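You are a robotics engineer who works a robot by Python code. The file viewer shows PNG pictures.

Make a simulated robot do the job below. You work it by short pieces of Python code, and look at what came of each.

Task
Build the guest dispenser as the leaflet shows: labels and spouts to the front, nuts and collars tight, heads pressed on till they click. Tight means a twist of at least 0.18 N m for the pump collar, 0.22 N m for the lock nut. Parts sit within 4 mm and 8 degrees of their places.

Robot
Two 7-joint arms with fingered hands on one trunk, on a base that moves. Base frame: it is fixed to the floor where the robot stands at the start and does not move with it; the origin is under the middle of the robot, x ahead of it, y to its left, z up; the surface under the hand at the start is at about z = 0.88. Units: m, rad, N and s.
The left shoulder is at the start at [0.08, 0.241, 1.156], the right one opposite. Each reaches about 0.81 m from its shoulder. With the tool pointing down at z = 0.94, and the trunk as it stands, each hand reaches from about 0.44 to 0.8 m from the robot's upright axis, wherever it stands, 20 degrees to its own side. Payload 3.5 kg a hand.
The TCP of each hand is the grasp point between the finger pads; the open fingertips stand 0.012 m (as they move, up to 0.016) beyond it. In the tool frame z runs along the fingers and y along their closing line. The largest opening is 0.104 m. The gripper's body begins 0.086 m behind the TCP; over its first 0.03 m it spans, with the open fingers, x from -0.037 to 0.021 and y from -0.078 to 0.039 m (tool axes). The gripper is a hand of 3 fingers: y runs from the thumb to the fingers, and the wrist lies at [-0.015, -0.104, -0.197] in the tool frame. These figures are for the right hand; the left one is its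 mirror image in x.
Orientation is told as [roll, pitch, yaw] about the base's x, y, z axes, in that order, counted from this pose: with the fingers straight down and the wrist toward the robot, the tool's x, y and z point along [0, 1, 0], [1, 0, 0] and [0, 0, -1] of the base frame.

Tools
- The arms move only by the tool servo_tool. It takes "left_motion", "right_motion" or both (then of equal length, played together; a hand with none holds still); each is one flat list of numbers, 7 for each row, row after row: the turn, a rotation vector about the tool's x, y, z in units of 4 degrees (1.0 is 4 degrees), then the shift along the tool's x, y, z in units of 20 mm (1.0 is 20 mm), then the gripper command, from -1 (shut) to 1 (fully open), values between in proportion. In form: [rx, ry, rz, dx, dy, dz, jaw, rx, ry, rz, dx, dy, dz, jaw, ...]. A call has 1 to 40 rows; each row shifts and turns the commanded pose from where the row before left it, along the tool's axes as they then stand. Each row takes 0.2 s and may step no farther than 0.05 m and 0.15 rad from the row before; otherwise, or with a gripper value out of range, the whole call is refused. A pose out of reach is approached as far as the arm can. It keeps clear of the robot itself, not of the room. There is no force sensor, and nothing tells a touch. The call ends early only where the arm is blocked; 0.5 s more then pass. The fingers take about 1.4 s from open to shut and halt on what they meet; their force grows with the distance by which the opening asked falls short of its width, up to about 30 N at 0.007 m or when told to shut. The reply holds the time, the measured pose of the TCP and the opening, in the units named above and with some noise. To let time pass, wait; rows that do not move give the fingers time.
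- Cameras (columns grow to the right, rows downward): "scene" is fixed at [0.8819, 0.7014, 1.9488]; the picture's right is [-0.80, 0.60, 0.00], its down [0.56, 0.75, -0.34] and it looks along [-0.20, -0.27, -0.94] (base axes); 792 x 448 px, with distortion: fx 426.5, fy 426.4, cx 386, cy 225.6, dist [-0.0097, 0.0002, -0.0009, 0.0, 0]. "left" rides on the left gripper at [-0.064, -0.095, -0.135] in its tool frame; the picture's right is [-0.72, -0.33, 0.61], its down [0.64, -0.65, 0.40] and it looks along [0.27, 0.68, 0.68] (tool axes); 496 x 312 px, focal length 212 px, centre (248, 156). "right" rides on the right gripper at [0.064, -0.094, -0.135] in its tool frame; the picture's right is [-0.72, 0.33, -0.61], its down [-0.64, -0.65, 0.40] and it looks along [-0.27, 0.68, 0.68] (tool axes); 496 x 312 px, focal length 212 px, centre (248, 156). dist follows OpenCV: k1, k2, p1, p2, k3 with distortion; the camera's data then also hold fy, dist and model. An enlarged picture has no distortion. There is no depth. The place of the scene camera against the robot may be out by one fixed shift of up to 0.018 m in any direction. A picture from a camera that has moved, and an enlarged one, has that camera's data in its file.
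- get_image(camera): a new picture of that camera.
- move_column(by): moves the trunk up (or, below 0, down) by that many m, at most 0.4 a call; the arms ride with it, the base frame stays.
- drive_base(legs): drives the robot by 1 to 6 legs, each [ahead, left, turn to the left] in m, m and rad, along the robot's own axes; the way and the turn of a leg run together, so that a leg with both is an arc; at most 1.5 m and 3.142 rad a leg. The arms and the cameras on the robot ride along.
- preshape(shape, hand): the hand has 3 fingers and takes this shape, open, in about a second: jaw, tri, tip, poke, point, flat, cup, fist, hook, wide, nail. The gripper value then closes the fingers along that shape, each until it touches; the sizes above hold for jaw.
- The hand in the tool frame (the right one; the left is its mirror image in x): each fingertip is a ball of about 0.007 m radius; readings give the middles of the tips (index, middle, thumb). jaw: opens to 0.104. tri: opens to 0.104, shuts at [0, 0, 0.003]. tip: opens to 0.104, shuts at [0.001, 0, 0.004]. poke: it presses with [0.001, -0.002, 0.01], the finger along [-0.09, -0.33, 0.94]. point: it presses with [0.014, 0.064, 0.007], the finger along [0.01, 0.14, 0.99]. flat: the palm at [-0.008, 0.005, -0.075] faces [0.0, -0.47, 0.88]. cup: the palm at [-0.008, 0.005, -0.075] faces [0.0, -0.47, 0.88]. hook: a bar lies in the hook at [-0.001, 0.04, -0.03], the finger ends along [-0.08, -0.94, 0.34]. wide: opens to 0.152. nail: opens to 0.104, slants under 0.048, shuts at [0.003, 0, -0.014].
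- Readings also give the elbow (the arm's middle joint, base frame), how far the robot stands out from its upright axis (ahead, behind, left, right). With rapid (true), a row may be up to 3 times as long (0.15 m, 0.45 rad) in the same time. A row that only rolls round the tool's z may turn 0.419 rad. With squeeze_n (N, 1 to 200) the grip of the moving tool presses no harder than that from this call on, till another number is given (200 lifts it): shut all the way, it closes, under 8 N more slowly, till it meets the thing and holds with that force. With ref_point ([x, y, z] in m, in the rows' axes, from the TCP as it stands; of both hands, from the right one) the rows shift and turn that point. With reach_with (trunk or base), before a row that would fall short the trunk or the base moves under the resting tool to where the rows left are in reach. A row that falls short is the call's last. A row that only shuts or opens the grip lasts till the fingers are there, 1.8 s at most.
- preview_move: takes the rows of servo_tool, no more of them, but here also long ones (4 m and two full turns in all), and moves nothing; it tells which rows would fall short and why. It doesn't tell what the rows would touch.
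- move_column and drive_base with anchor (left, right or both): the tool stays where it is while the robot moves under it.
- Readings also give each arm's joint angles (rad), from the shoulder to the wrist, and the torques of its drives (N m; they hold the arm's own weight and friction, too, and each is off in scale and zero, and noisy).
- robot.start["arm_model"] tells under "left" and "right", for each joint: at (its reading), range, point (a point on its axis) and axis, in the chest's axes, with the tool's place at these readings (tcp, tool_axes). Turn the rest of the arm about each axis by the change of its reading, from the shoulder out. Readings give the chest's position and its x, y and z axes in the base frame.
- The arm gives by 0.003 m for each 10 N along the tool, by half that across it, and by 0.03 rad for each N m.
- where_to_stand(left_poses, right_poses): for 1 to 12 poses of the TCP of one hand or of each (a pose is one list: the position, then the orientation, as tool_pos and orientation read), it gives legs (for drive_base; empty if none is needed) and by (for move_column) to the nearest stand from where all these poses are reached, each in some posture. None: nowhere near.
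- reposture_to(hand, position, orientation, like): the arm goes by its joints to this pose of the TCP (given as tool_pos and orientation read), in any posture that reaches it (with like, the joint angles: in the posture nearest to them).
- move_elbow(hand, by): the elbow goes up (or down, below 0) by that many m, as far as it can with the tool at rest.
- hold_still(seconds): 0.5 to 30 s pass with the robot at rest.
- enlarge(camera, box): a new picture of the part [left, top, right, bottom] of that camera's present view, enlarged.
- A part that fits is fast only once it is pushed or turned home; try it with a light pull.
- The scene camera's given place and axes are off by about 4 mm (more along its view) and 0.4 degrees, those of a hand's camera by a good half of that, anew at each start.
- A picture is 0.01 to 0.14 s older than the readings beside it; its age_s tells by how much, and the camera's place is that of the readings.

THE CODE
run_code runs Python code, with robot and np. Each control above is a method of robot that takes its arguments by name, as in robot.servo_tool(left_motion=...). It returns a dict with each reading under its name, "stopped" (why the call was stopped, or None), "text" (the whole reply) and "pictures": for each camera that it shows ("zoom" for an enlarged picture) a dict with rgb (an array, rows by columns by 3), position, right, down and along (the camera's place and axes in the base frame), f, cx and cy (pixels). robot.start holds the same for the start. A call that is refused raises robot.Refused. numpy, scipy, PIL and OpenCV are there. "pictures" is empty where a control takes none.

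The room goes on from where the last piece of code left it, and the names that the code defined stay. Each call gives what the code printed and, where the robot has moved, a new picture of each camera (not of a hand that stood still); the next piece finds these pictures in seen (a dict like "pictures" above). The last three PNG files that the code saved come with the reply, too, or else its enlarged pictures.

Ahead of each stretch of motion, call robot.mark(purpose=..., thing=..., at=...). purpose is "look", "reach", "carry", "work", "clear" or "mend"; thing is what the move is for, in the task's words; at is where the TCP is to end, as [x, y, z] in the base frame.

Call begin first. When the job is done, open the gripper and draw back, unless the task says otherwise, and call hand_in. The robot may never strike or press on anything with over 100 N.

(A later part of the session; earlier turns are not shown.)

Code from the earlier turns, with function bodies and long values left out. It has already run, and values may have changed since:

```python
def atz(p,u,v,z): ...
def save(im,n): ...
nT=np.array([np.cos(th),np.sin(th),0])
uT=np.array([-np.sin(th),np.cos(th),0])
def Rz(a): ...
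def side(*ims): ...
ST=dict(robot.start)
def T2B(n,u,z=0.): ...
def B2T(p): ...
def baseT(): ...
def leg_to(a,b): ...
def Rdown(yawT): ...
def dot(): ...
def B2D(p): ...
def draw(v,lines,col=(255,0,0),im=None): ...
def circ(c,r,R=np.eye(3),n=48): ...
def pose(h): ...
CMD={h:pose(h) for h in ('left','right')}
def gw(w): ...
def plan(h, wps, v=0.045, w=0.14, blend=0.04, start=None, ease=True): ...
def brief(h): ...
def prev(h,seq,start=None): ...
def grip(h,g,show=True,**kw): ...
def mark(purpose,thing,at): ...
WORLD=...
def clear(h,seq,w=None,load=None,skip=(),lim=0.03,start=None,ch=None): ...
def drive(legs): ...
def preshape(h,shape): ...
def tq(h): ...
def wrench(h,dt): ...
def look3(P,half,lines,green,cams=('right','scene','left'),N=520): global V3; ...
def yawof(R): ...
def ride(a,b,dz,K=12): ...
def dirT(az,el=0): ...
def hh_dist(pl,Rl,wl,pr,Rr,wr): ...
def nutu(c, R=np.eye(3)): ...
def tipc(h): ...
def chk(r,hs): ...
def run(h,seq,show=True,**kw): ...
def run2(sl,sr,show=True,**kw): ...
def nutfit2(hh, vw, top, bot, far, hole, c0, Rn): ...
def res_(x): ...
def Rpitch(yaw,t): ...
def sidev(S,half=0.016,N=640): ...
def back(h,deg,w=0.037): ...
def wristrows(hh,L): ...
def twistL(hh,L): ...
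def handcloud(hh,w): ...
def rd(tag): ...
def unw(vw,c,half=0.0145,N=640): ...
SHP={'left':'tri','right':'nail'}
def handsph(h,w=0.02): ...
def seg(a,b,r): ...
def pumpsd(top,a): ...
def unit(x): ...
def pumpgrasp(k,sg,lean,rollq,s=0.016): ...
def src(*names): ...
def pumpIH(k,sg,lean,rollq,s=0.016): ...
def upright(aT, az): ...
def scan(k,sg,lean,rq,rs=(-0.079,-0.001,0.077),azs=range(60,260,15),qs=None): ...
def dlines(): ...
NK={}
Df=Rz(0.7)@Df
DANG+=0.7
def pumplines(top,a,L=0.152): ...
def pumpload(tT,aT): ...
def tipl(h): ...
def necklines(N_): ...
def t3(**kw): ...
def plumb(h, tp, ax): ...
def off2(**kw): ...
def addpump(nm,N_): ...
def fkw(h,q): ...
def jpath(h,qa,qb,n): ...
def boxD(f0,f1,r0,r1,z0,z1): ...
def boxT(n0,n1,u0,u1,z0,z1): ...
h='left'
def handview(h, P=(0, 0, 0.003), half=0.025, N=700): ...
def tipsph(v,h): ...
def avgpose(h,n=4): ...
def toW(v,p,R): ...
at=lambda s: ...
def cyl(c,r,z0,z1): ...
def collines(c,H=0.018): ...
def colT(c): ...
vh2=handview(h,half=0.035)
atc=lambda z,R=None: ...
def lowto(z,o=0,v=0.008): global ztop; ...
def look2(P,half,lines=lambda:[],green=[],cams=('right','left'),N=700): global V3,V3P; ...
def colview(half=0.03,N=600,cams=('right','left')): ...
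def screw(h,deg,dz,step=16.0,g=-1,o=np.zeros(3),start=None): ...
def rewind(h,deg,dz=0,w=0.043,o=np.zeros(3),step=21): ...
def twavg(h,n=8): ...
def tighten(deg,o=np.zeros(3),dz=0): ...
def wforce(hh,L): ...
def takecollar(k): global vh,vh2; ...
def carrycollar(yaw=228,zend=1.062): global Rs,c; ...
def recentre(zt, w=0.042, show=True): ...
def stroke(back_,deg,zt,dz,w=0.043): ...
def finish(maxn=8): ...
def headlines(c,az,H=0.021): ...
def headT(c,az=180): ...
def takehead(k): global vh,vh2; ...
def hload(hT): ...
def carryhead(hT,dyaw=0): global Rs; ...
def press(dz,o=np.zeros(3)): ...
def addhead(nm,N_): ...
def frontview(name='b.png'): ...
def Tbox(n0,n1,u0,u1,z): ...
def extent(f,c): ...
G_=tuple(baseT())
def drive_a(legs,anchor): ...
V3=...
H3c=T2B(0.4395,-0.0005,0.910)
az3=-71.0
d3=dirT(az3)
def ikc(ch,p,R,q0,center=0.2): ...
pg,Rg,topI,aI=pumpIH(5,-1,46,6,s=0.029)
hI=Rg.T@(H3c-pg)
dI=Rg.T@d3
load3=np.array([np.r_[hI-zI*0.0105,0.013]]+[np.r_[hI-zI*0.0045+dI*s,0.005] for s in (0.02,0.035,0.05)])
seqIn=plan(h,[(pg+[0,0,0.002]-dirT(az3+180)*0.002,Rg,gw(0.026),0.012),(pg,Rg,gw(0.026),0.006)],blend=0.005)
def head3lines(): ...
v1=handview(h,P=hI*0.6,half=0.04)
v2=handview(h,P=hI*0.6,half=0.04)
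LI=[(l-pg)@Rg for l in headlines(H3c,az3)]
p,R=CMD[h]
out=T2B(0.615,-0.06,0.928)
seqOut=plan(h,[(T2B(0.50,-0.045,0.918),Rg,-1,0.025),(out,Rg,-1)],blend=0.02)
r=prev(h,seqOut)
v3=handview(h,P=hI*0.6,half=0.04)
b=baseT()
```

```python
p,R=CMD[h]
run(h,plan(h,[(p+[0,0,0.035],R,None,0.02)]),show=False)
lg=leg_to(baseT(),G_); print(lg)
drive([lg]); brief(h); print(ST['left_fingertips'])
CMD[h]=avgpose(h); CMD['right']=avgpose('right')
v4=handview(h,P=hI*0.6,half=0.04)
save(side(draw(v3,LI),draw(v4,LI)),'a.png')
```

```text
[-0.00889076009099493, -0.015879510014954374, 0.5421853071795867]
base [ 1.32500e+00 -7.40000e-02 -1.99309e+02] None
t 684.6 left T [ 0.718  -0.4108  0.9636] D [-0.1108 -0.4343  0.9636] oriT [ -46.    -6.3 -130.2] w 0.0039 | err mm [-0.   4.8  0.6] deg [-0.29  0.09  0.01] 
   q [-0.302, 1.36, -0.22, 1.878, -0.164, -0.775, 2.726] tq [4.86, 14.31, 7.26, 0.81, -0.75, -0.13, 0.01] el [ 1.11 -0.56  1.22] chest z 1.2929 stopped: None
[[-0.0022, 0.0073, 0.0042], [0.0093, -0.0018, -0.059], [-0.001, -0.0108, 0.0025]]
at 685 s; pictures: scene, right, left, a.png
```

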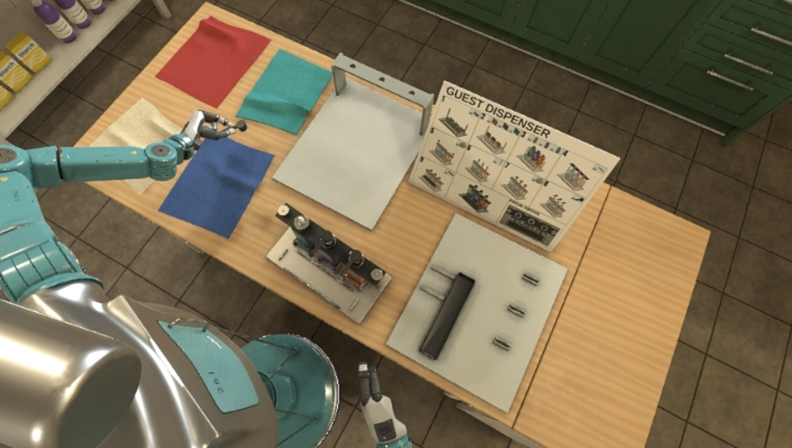

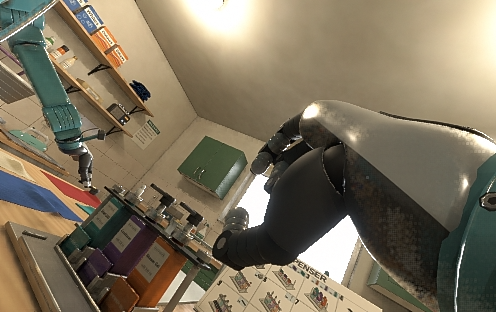

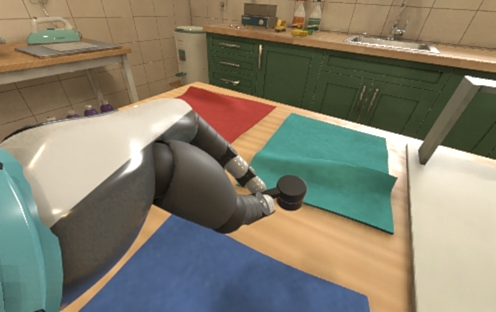

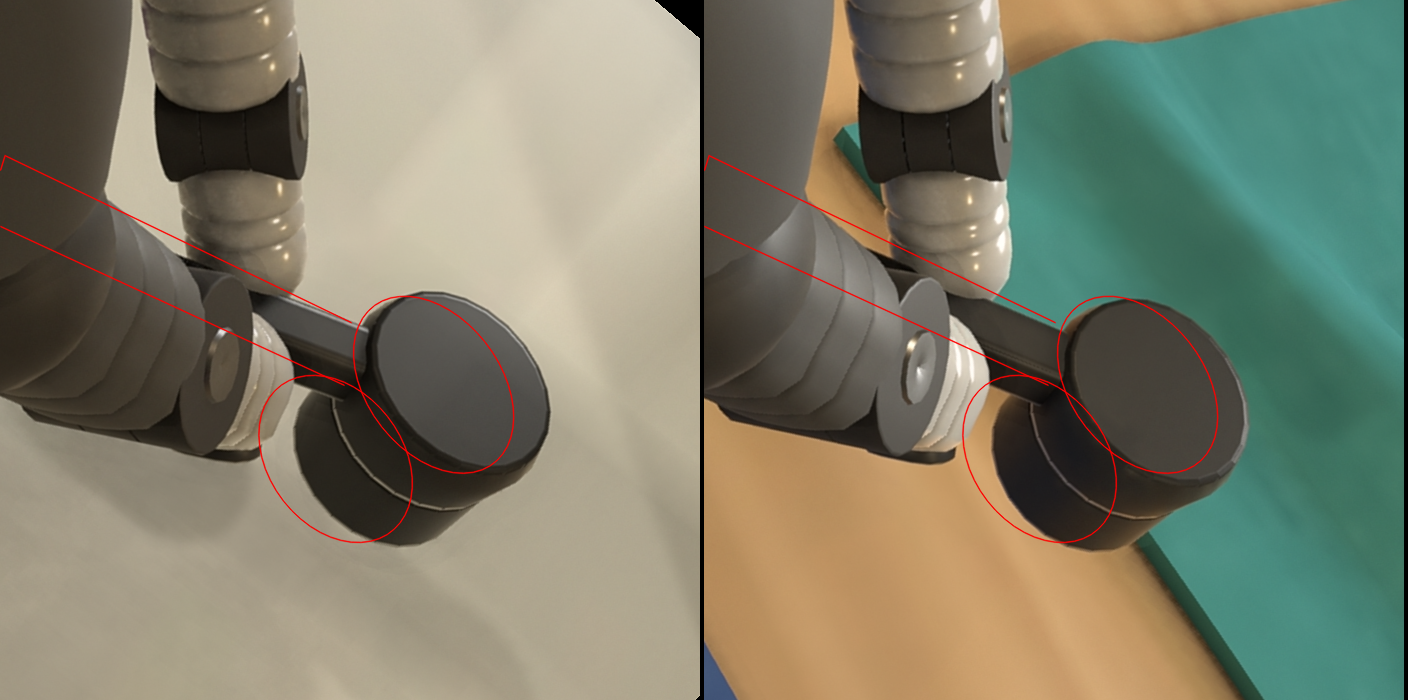

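```python
p,R=CMD[h]; c=p+R@hI
look3(c-[0,0,0.008],0.04,head3lines,[],cams=('right','scene','left'),N=500)
azs=-33
Rs_=Rz(azs-az3)@Rg; cS=T2B(0.746,-0.24,0.911); pS=cS-Rs_@hI
seqS=plan(h,[(pS+[0,0,0.05]-uT*0.02,Rs_,None),(pS+[0,0,0.008],Rs_,None,0.015)],blend=0.03)
clear(h,seqS,w=0.01,load=load3,lim=0.05); r=prev(h,seqS)
```

```text
clear: {'table': (14, 8, 'load'), 'postL': (40, 8, 'z-0.14'), 'bar': (42, 8, 'z-0.14'), 'nutL': (34, 8, 'z-0.14'), 'matL': (6, 8, 'load')} wrist dist 0.33..0.38 rows 8
8 rows: every row is in reach
left fingertips at the last pose, as now bent (base frame): [[0.8, 0.08, 0.915], [0.855, 0.085, 0.95], [0.804, 0.098, 0.913]]
at 685 s; pictures: scene, a.png
```

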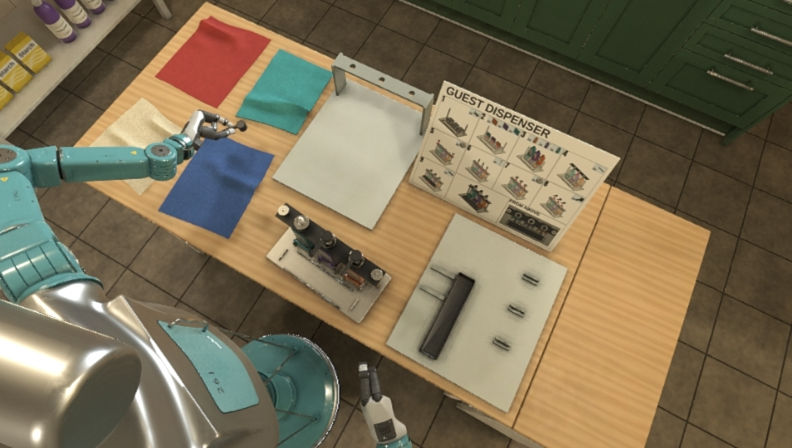

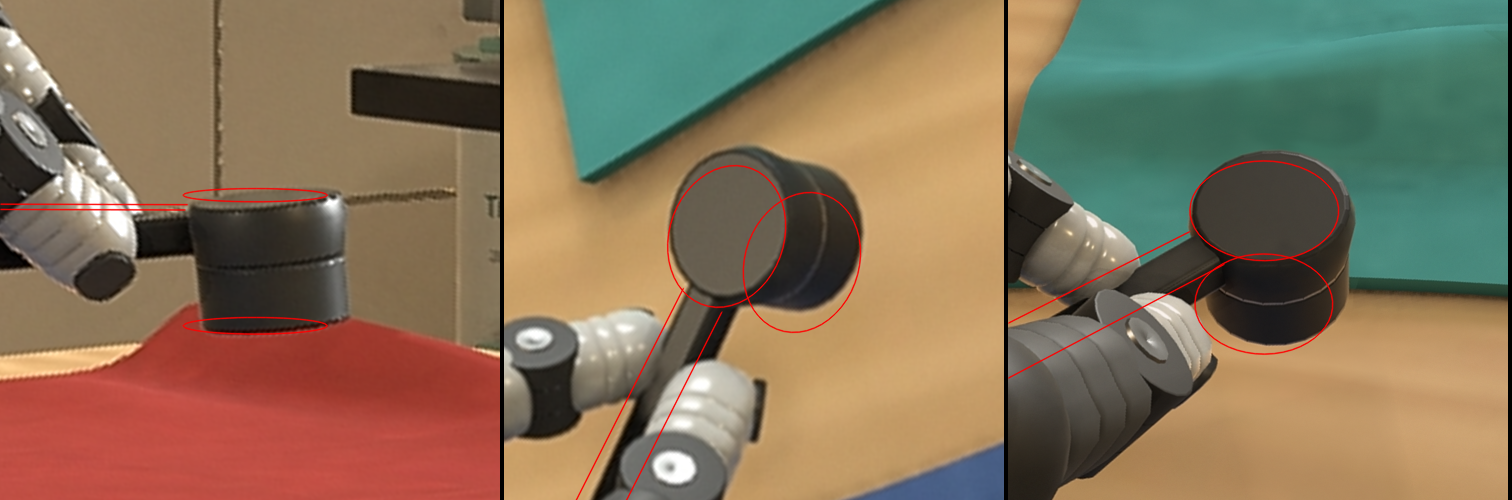

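```python
mark('carry','head',pS)
seqS=plan(h,[(pS+[0,0,0.05]-uT*0.02,Rs_,None),(pS+[0,0,0.008],Rs_,None,0.015),(pS+[0,0,0.0005],Rs_,None,0.005)],blend=0.03)
run(h,seqS); print(ST['left_fingertips'])
p,R=pose(h); c=p+R@hI; print(B2T(c).round(4))
look3(c-[0,0,0.008],0.04,head3lines,[circ(np.r_[c[:2],0.89],0.0115)],cams=('right','scene','left'),N=500)
```

```text
t 687.1 left T [ 0.7682 -0.2555  0.9081] D [-0.0795 -0.2741  0.9081] oriT [ -46.1   -6.1 -122.9] w 0.0036 | err mm [-1.2 -0.4 -0.3] deg [-0.11  0.14  0.05] 
   q [0.065, 0.782, -0.576, 1.977, -0.435, -1.302, 2.466] tq [4.9, 8.77, 5.31, 3.15, -1.13, -0.05, 0.03] el [ 1.12 -0.47  1.07] chest z 1.2926 stopped: None
[[-0.0017, 0.0062, 0.0042], [0.0093, -0.0018, -0.059], [0.0003, -0.0107, 0.0025]]
[ 0.7448 -0.2404  0.9113]
at 687 s; pictures: scene, left, a.png
```

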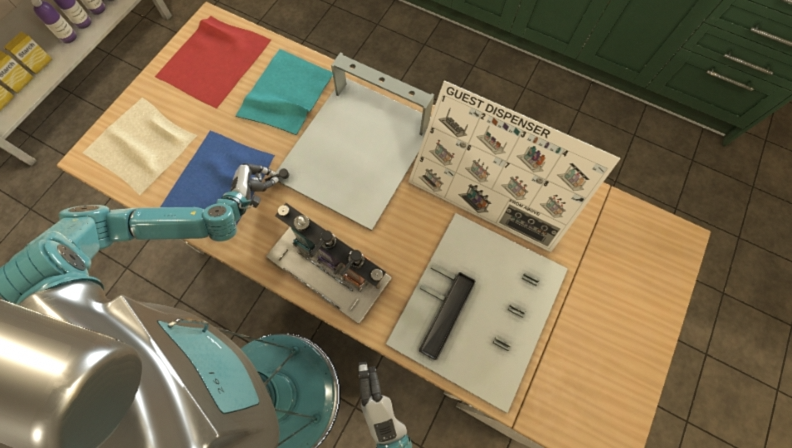

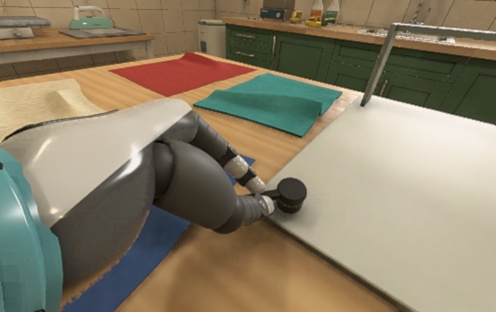

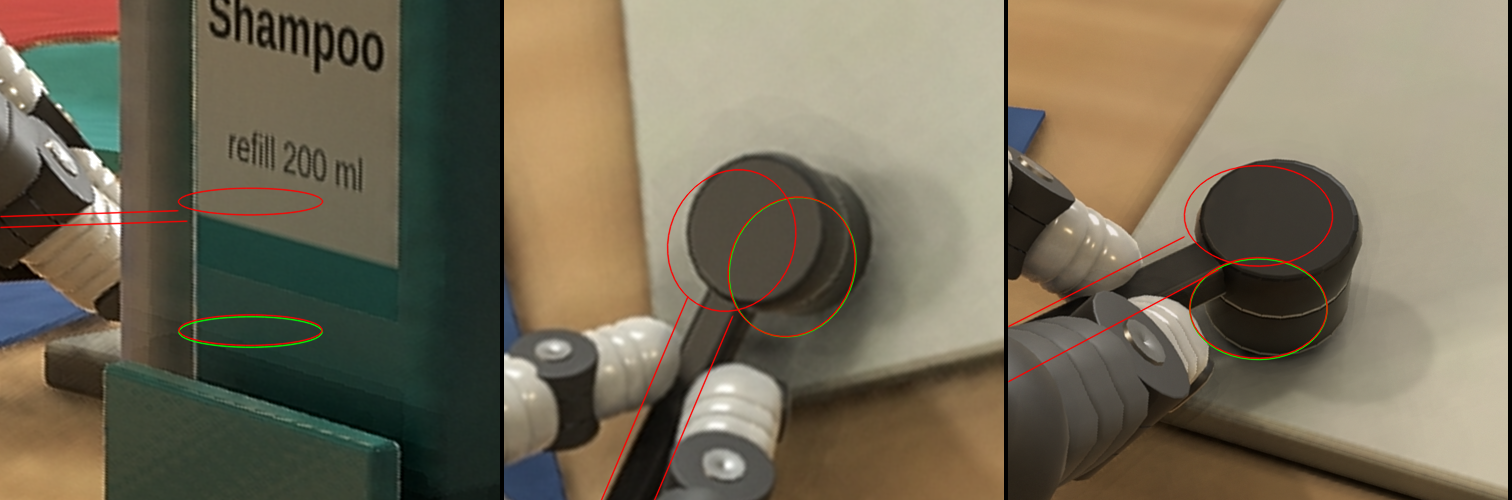

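```python
mark('clear','head',pS+[0,0,0.05])
p,R=CMD[h]
run(h,[(p-[0,0,0.0008],R,gw(0.002)),(p-[0,0,0.0008],R,gw(0.028))])
p,R=CMD[h]
look3(c-[0,0,0.008],0.04,lambda:headlines(T2B(0.7425,-0.2365,0.911),-33),[],cams=('scene','left'),N=700)
```

```text
t 689.1 left T [ 0.7684 -0.2553  0.9072] D [-0.0793 -0.2739  0.9072] oriT [ -46.    -6.2 -122.9] w 0.0296 | err mm [-1.  -0.3 -0.4] deg [-0.19 -0.02  0.13] 
   q [0.061, 0.778, -0.576, 1.977, -0.438, -1.304, 2.468] tq [5.24, 8.4, 4.98, 2.83, -1.07, 0.02, 0.01] el [ 1.12 -0.47  1.07] chest z 1.2926 stopped: None
at 689 s; pictures: scene, left, a.png
```

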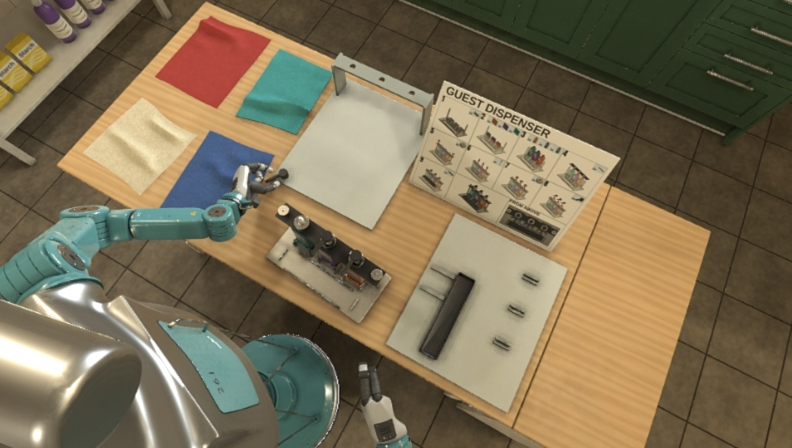

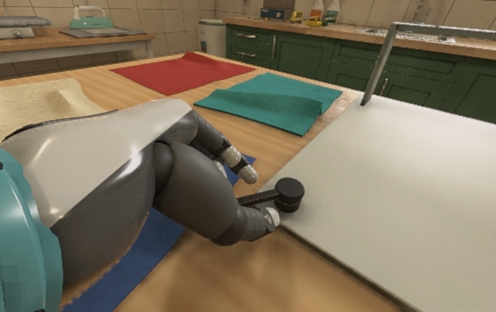

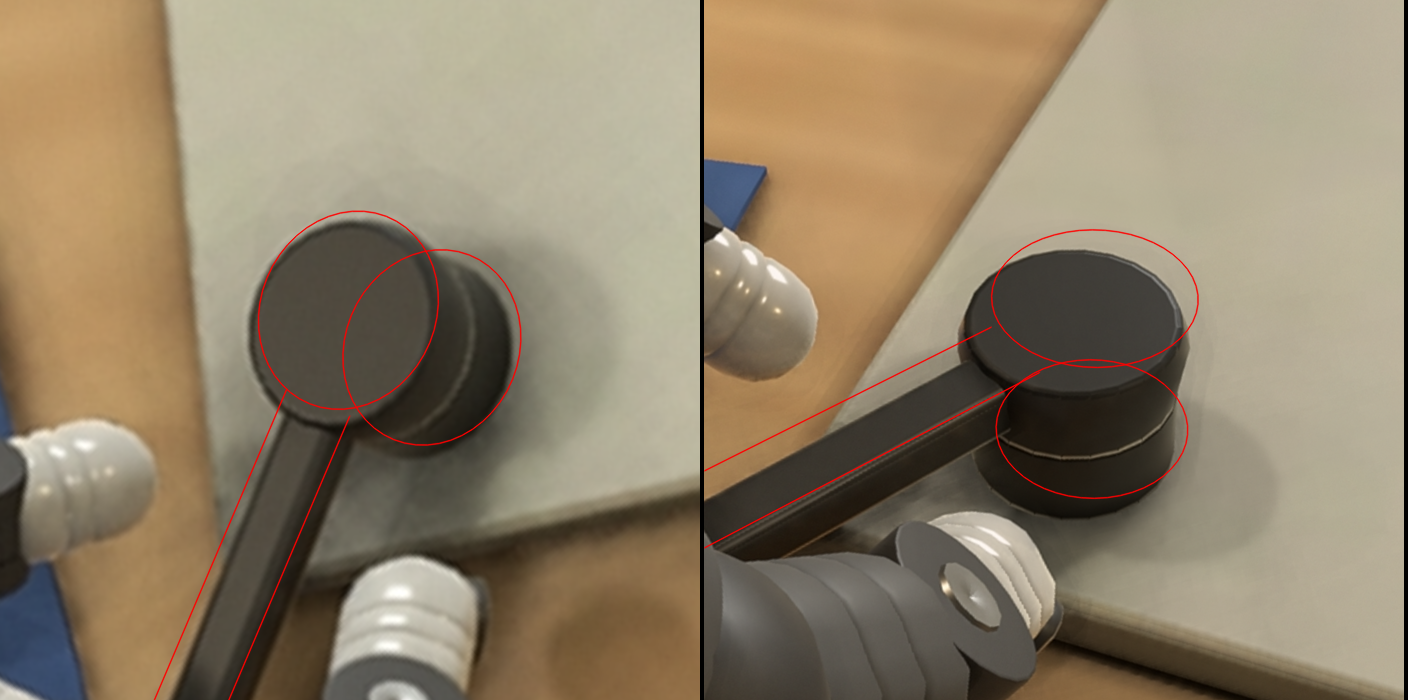

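```python
P=t3(scene=(343,322),left=(1073,320)); print(B2T(P).round(4))
a=atz(V3['left'],1073-704,320,0.911); b=atz(V3['scene'],343,322,0.911); print(B2T(a).round(4),B2T(b).round(4))
s1=atz(V3['scene'],315,425,0.909); s2=atz(V3['scene'],207,690,0.909); azH=np.degrees(np.arctan2(*(B2T(s2)-B2T(s1))[[1,0]])); print(azH)
Hc=np.r_[(0.6*a+0.4*b)[:2],0.911]
Rc=Rdown(azH+90); pc=Hc-[0,0,0.0035]
p,R=CMD[h]
f1=cyl(Hc,0.0123,0.89,0.911); f2=seg(Hc-[0,0,0.0045],Hc-[0,0,0.0045]+dirT(azH)*0.052,0.005); WORLD['H3']=lambda P:np.minimum(f1(P),f2(P))
seqT=plan(h,[(p+[0,0,0.035],R,None,0.025),(Hc+[0,0,0.065]-uT*0.02+nT*0.02,Rpitch(170,0),gw(0.05)),(Hc+[0,0,0.05],Rdown(110),gw(0.08)),(pc+[0,0,0.032],Rc,1.0)],blend=0.03)
clear(h,seqT,lim=0.04); r=prev(h,seqT+[(pc,Rc,0)])
dot()
```

```text
[-0.107  -0.261   0.9065] [0.21, 0.21]
[ 0.7424 -0.2392  0.9065]
[ 0.7472 -0.2374  0.911 ] [ 0.7438 -0.2372  0.911 ]
-31.972164437374477
clear: {'table': (17, 1, 'z0.00'), 'postL': (39, 1, 'z-0.14'), 'bar': (38, 1, 'z-0.14'), 'nutL': (32, 1, 'z-0.14'), 'matL': (11, 1, 'z0.00'), 'H3': (6, 1, 'z0.00')} wrist dist 0.33..0.55 rows 27
28 rows: every row is in reach
left fingertips at the last pose, as now bent (base frame): [[0.779, 0.114, 0.903], [0.767, 0.09, 0.956], [0.774, 0.071, 0.904]]
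at 689 s; pictures: scene, dot.png
```

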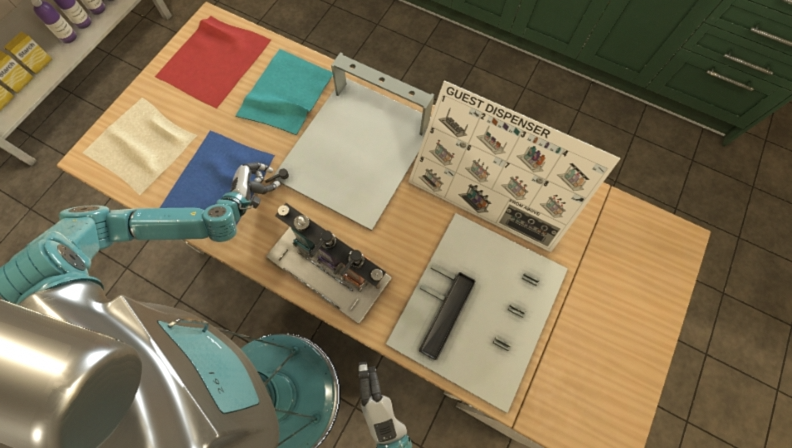

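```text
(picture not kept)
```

```python
p,R=CMD[h]
run(h,plan(h,[(p+[0,0,0.045],R,None,0.025)]),show=False)
mark('reach','head',pc)
preshape(h,'tri'); SHP[h]='tri'
seqT=plan(h,[(Hc+[0,0,0.065]-uT*0.02+nT*0.02,Rdown(170),gw(0.06)),(Hc+[0,0,0.05],Rdown(110),gw(0.04)),(pc+[0,0,0.03],Rc,gw(0.038))],blend=0.03)
clear(h,seqT,lim=0.04); r=prev(h,seqT+[(pc,Rc,0)])
assert 'every row is in reach' in r['text']
run(h,seqT); CMD[h]=avgpose(h)
look3(Hc+dirT(azH)*0.015,0.045,lambda:headlines(Hc,azH)+tipl(h),[],cams=('scene','left'),N=700)
```

```text
tri [[-0.007, 0.0545, 0.0038], [0.0087, 0.052, 0.0037], [-0.0003, -0.0574, 0.0018]] 0.0996
clear: {'matL': (36, 26, 'z0.00'), 'H3': (20, 26, 'z0.00')} wrist dist 0.33..0.55 rows 26
27 rows: every row is in reach
left fingertips at the last pose, as now bent (base frame): [[0.791, 0.147, 0.903], [0.774, 0.146, 0.903], [0.769, 0.036, 0.905]]
t 696.7 left T [ 0.7454 -0.2376  0.9384] D [-0.1043 -0.259   0.9384] oriT [ 0.2  0.2 57.9] w 0.0374 | err mm [-0.5 -0.3  0.9] deg [-0.2   0.2  -0.08] 
   q [1.045, 0.724, -0.88, 0.864, 1.7, -1.625, -1.794] tq [11.81, 6.55, 5.37, 1.68, 0.88, -0.1, 0.1] el [ 0.95 -0.39  1.18] chest z 1.294 stopped: None
at 697 s; pictures: scene, left, a.png
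```

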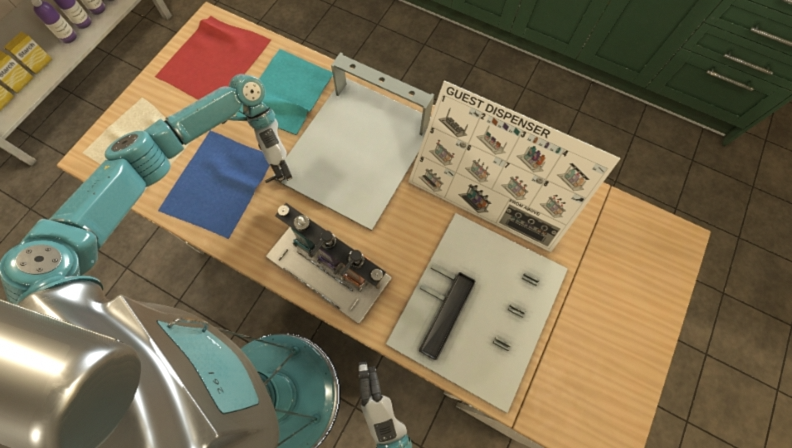

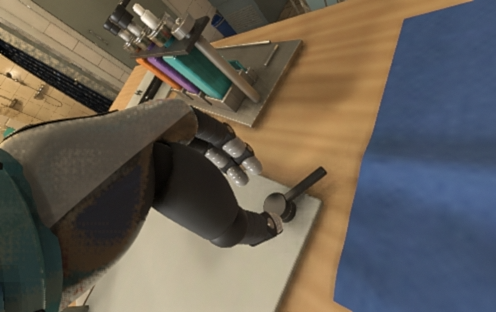

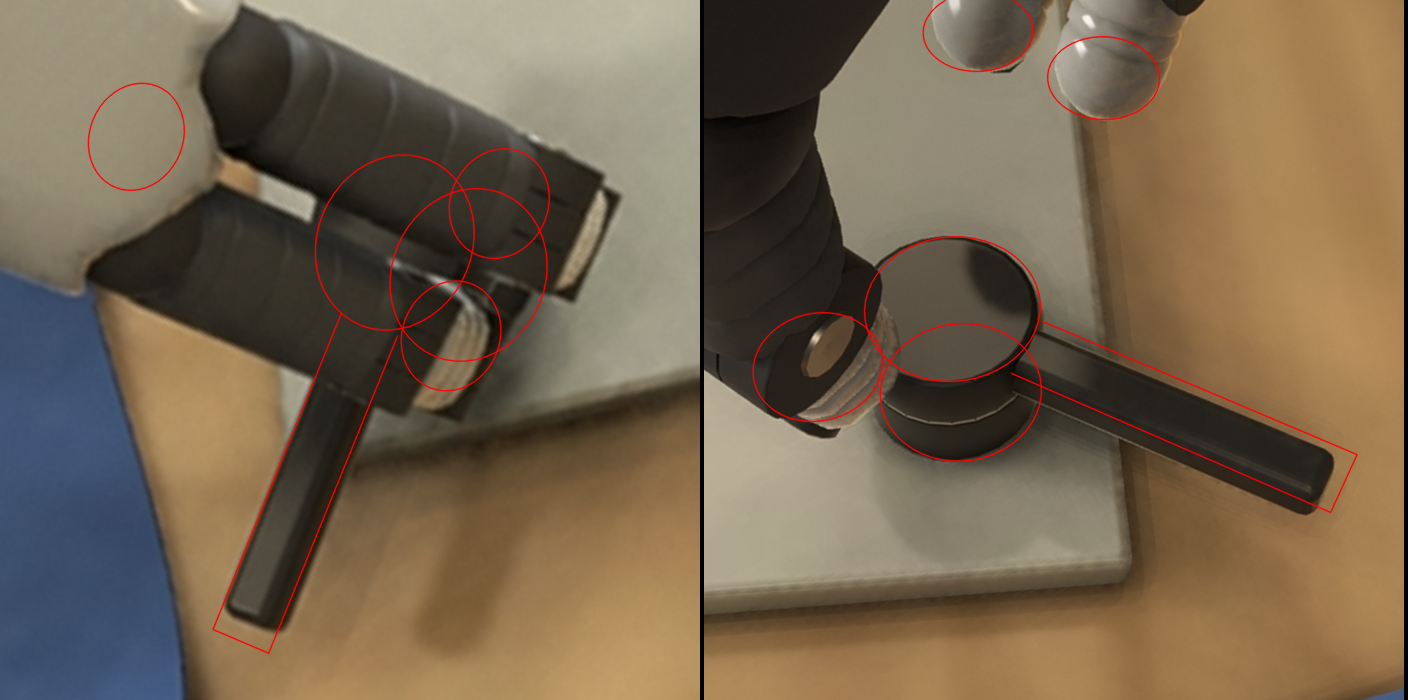

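```python
N_=NK['teal'].copy(); print(B2D(N_))
pc=pc+dirT(azH+180)*0.0003
takehead(3)
```

```text
[-0.0010844  -0.07893264  1.0245    ]
t 699.4 left T [ 0.7438 -0.2367  0.9066] D [-0.1059 -0.2583  0.9066] oriT [ 0.1  0.1 58. ] w 0.0204 | err mm [-1.8  0.5 -0.9] deg [-0.1   0.13 -0.02] 
   q [1.035, 0.661, -0.885, 0.731, 1.674, -1.595, -1.885] tq [12.4, 5.46, 4.7, 1.49, 0.83, -0.18, 0.04] el [ 0.95 -0.37  1.17] chest z 1.294 stopped: None
[[-0.0087, 0.016, 0.0025], [0.0094, 0.0148, 0.0028], [0.0004, -0.0165, 0.0022]]
t 700.4 left T [ 0.7452 -0.2377  0.9382] D [-0.1044 -0.2592  0.9382] oriT [ 0.1  0.1 58. ] w 0.0203 | err mm [-0.4 -0.6  0.7] deg [-0.1   0.13 -0.02] 
   q [1.049, 0.712, -0.864, 0.843, 1.686, -1.637, -1.799] tq [12.76, 6.02, 5.41, 1.3, 0.9, -0.21, 0.0] el [ 0.95 -0.38  1.17] chest z 1.294 stopped: None
[[-0.0087, 0.016, 0.0025], [0.0097, 0.0146, 0.0032], [0.0004, -0.0165, 0.0022]]
at 700 s; pictures: scene, left, a.png
```

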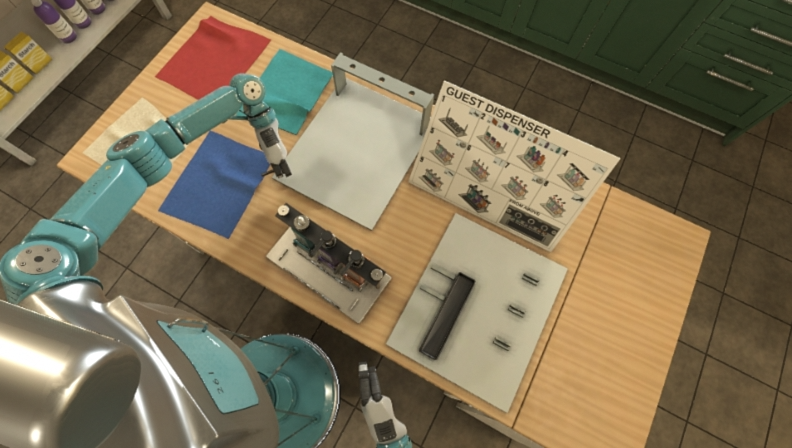

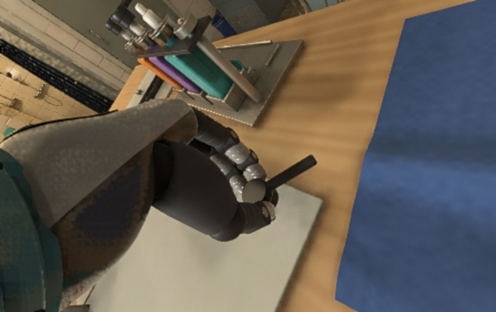

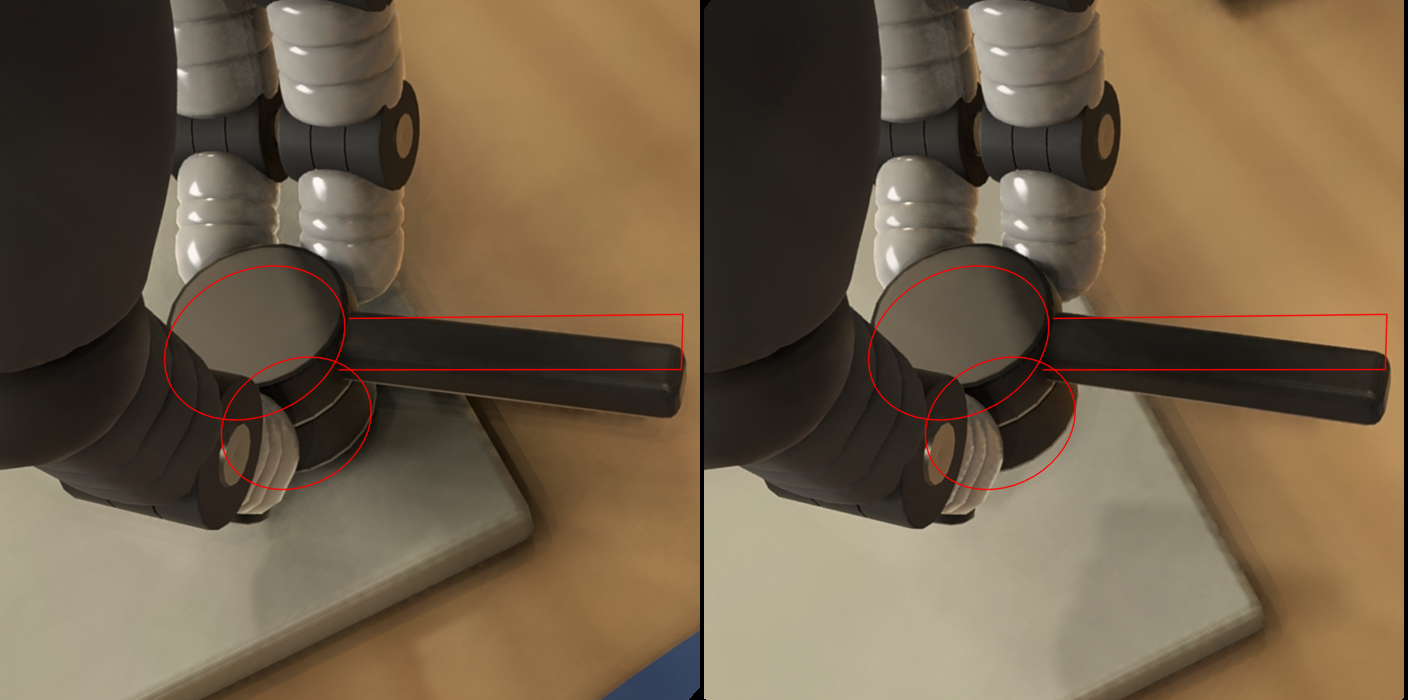

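```python
hT=np.array([0,0.0008,-0.0058])
save(side(draw(vh2,headT(hT,188)),draw(vh2,headT(hT,191))),'a.png')
seqC,r=carryhead(hT,dyaw=8)
```

```text
clear: {'pump_teal': (3, 11, 'load'), 'col_teal': (28, 11, 'load')} wrist dist 0.37..0.55 rows 11
12 rows: every row is in reach
left fingertips at the last pose, as now bent (base frame): [[0.822, 0.313, 1.052], [0.805, 0.304, 1.052], [0.827, 0.28, 1.053]]
at 700 s; pictures: scene, a.png
```

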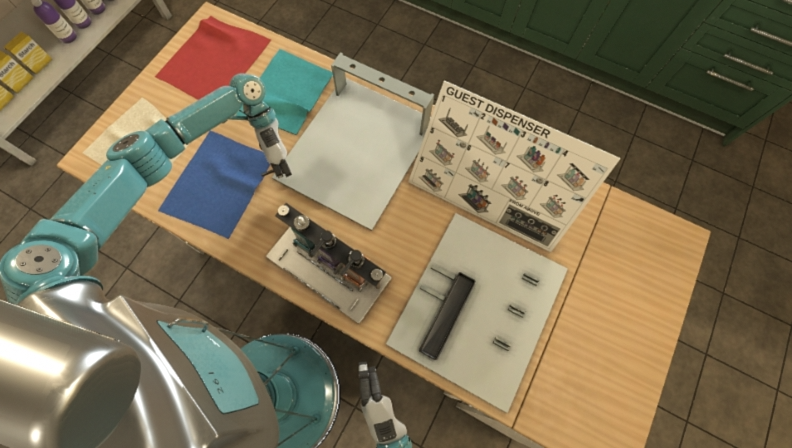

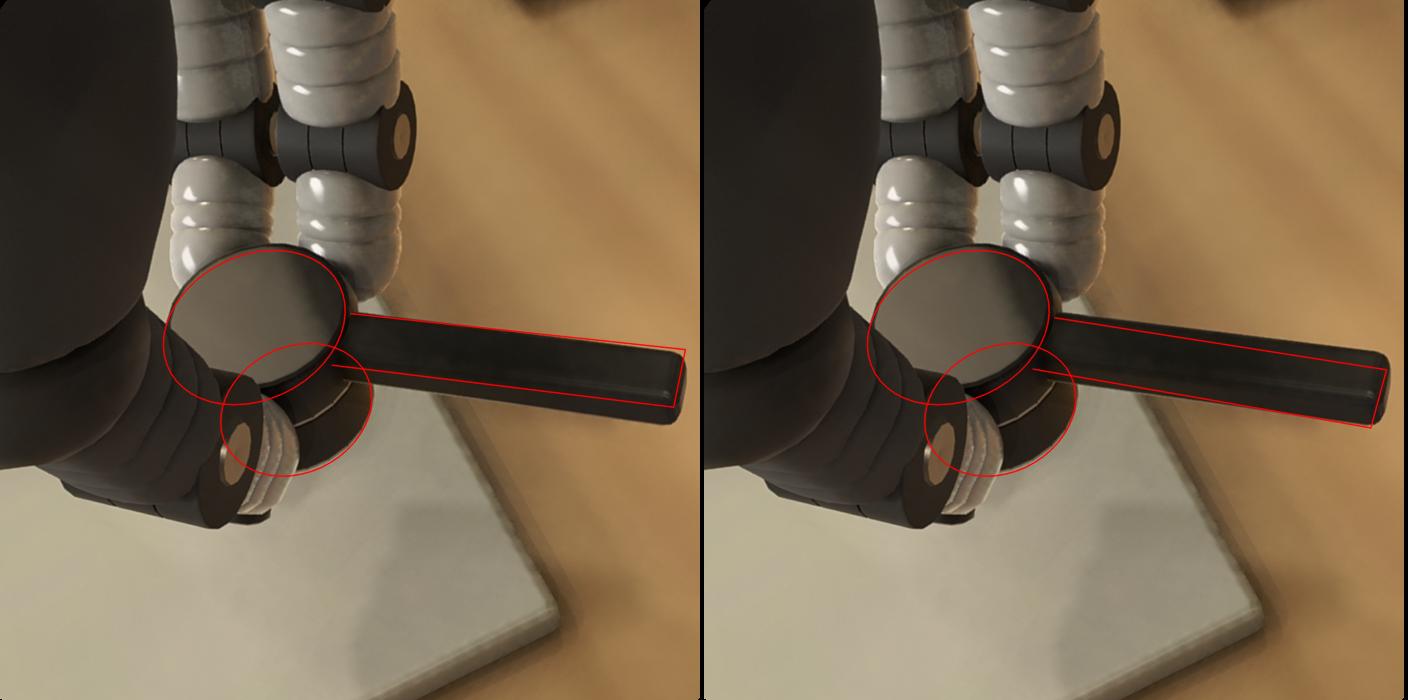

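```python
mark('carry','head',seqC[-1][0])
run(h,seqC); print(ST['left_fingertips'])
look2(N_+[0,0,0.03],0.03,green=necklines(N_)[::2])
```

```text
t 703.0 left T [ 0.8695 -0.0709  1.0745] D [-9.0000e-04 -7.8700e-02  1.0745e+00] oriT [-0.5 -0.1 90.8] w 0.0205 | err mm [ 0.2  1.  -0.7] deg [ 0.27 -0.44 -0.31] 
   q [1.068, 0.864, -0.908, 1.972, 1.485, -1.269, -0.269] tq [10.01, 3.58, 7.53, 0.63, 0.44, 0.39, 0.0] el [ 0.96 -0.42  1.19] chest z 1.2929 stopped: None
[[-0.0087, 0.016, 0.0025], [0.0097, 0.0146, 0.0032], [0.0004, -0.0165, 0.0022]]
at 703 s; pictures: scene, left, a.png
```

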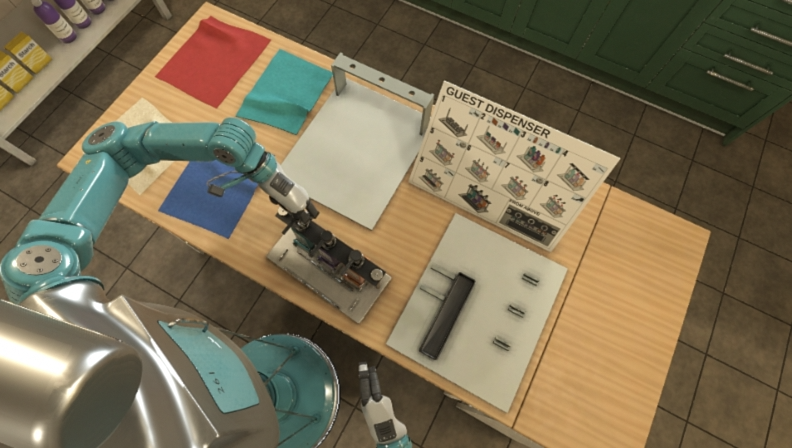

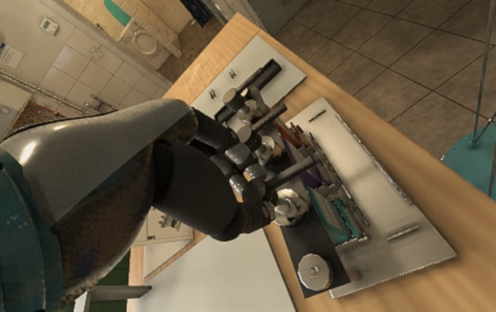

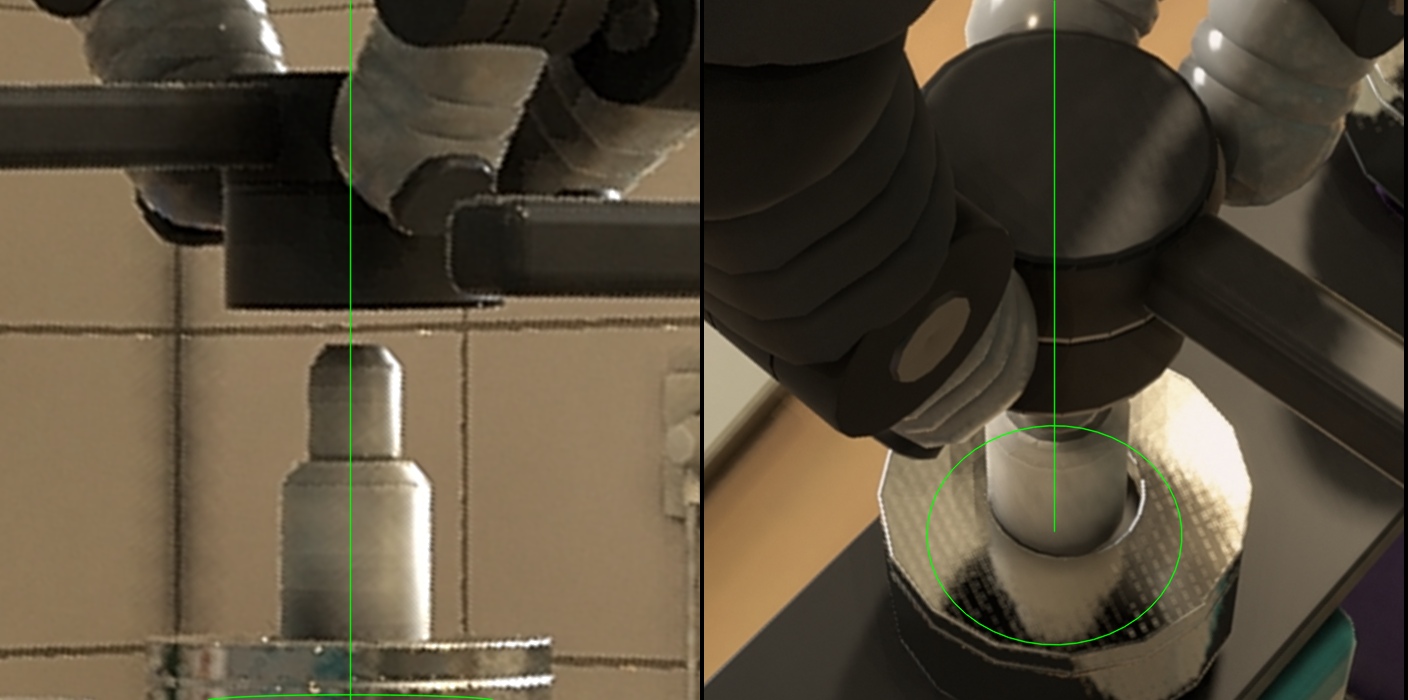

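```python
o=off2(right=9.5,left=4)
t_a=tq(h)
mark('work','head',np.r_[N_[:2],1.060])
p,R=CMD[h]
run(h,plan(h,[(p-o-[0,0,0.002],R,None,0.003),(p-o-[0,0,0.0065],R,None,0.003)],blend=0.001))
print('F',wrench(h,tq(h)-t_a)[0],ST['left_fingertips'])
look2(N_+[0,0,0.03],0.03,green=necklines(N_)[::2])
```

```text
offset D mm [-0.3  0.9]
t 704.1 left T [ 0.8689 -0.0741  1.0695] D [-0.0011 -0.082   1.0695] oriT [-0.6 -0.2 91.2] w 0.0191 | err mm [-0.6 -1.3  0.8] deg [ 0.4  -0.44  0.03] 
   q [1.056, 0.869, -0.908, 1.976, 1.478, -1.258, -0.271] tq [9.7, 4.51, 7.21, 0.9, 0.3, 0.37, -0.01] el [ 0.96 -0.43  1.19] chest z 1.2929 stopped: None
F [-0.4  0.3  0.9] [[-0.0089, 0.0146, 0.0044], [0.0096, 0.015, 0.0027], [0.0003, -0.0172, 0.0027]]
at 704 s; pictures: scene, left, a.png
```

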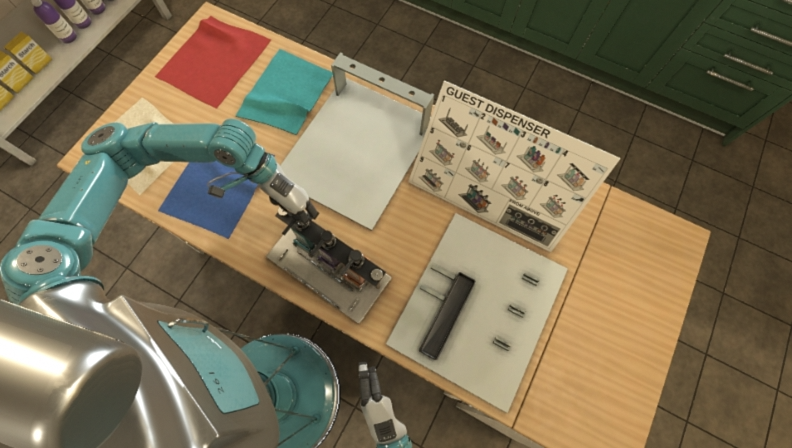

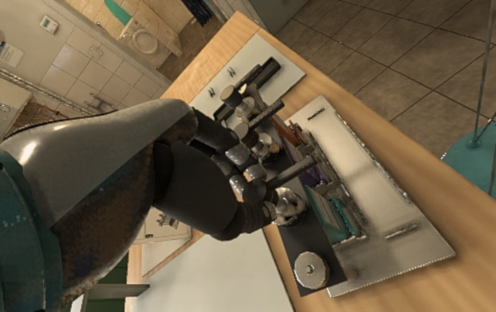

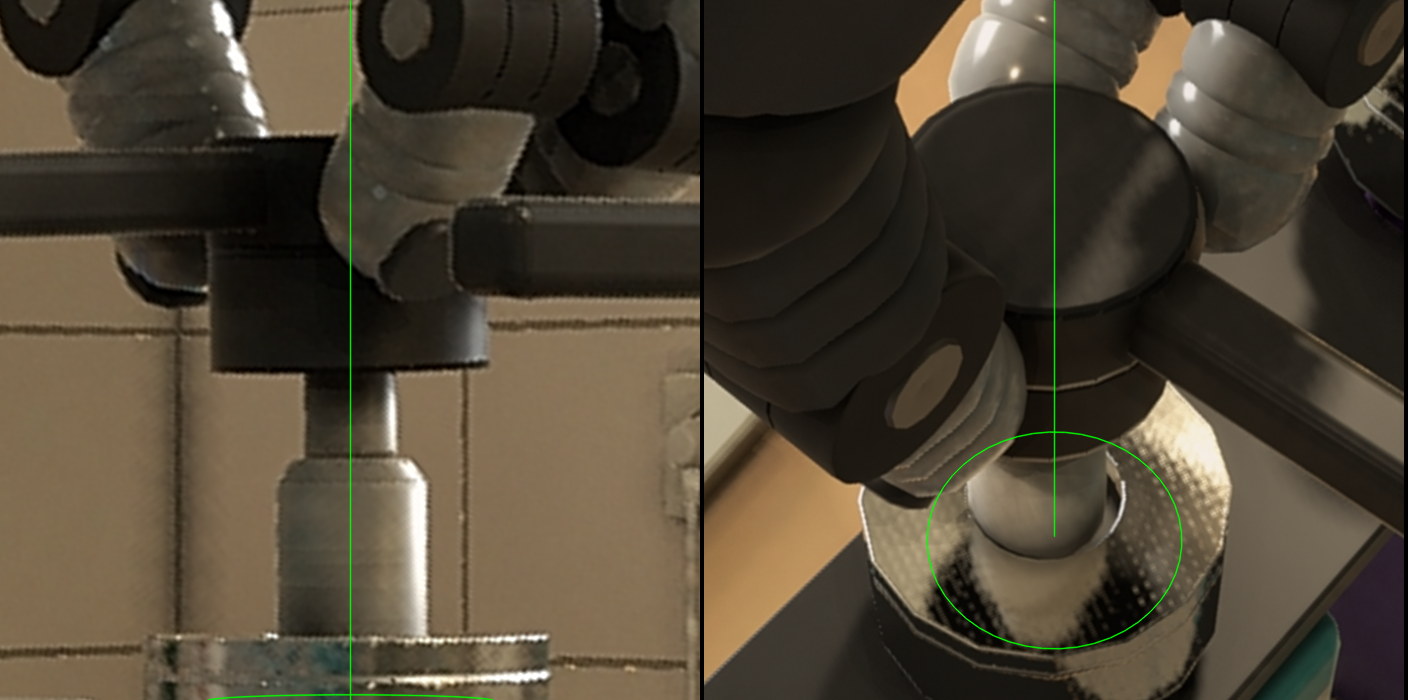

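```python
grip(h,-1,squeeze_n=26); print(ST['left_fingertips'],'F',wrench(h,tq(h)-t_a)[0])
p,R=pose(h); ct=np.r_[N_[:2],p[2]+0.0058]
spl=lambda c,az:[np.array([c+dirT(az)*0.012+dirT(az+90)*s*0.004-[0,0,0.001],c+dirT(az)*0.054+dirT(az+90)*s*0.004-[0,0,0.001]]) for s in (-1,1)]
look3(ct+Df*0.02,0.045,lambda:[circ(ct,0.0115)]+spl(ct,DANG),[],cams=('scene','left'),N=700)
```

```text
t 704.7 left T [ 0.8688 -0.0742  1.0694] D [-0.0013 -0.082   1.0694] oriT [-0.4 -0.2 91.3] w 0.0175 | err mm [-0.8 -1.3  0.7] deg [ 0.38 -0.26  0.14] 
   q [1.056, 0.869, -0.909, 1.977, 1.475, -1.257, -0.267] tq [10.14, 3.93, 7.53, 0.84, 0.33, 0.28, 0.03] el [ 0.96 -0.43  1.19] chest z 1.2929 stopped: None
[[-0.0089, 0.0146, 0.0044], [0.0101, 0.014, 0.0029], [-0.0006, -0.0162, 0.0023]] F [-0.6  0.4 -0.2]
at 705 s; pictures: scene, a.png
```

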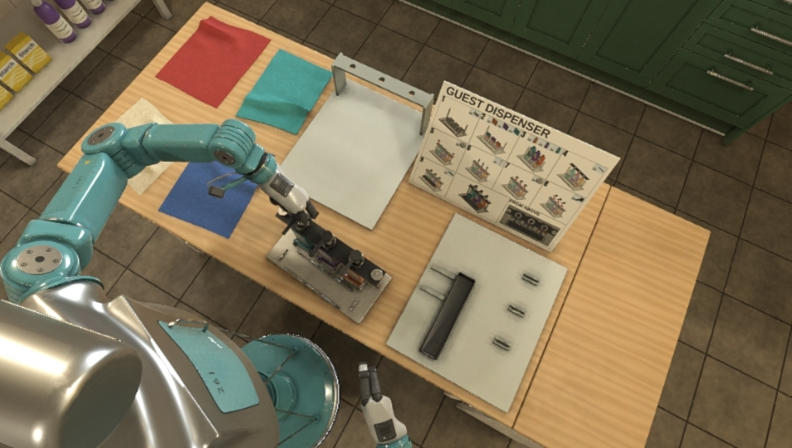

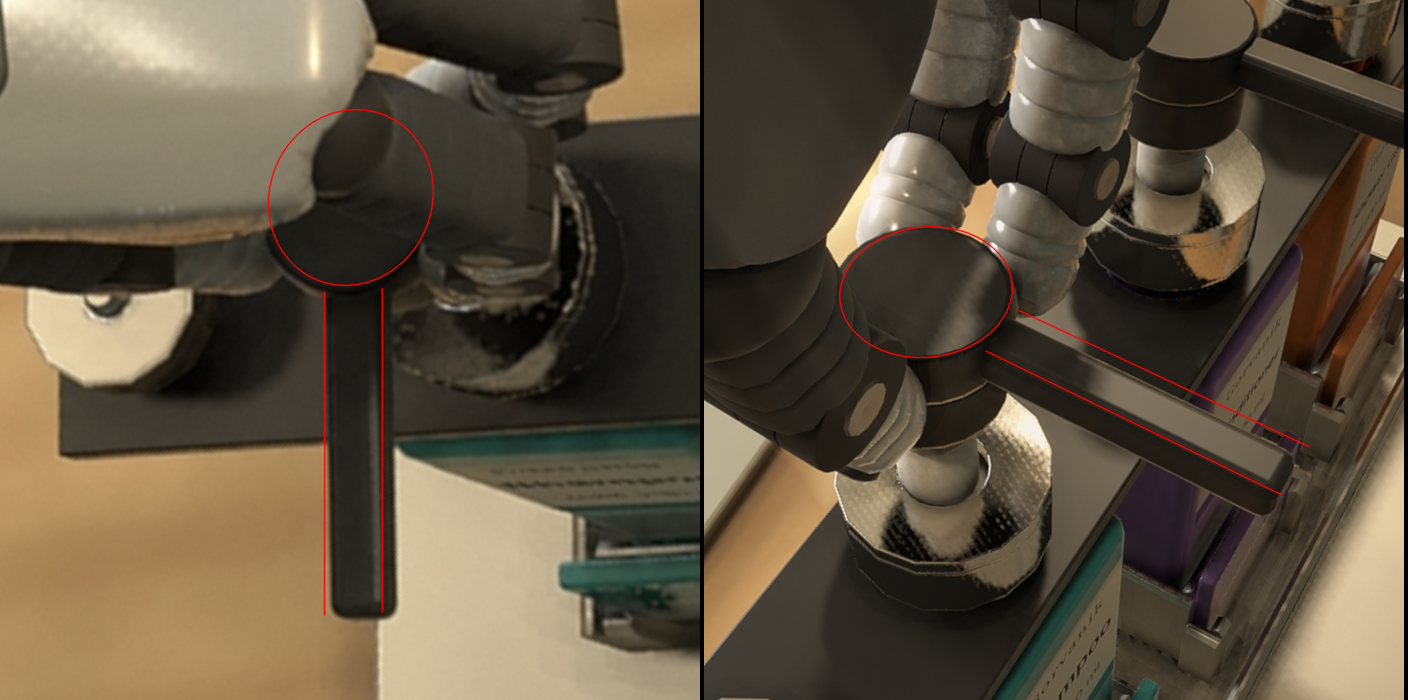

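```python
press(0.0172)
look2(N_+[0,0,0.03],0.03,green=necklines(N_)[::2])
```

```text
t 706.2 TCP [-6.0000e-04 -7.9200e-02  1.0595e+00] cmd z 1.0515 F [ 1.4 -2.4 18.1] yaw 91.2 [[-0.0087, 0.0146, 0.0036], [0.0101, 0.014, 0.0029], [-0.0006, -0.0162, 0.0023]]
at 706 s; pictures: scene, left, a.png
```

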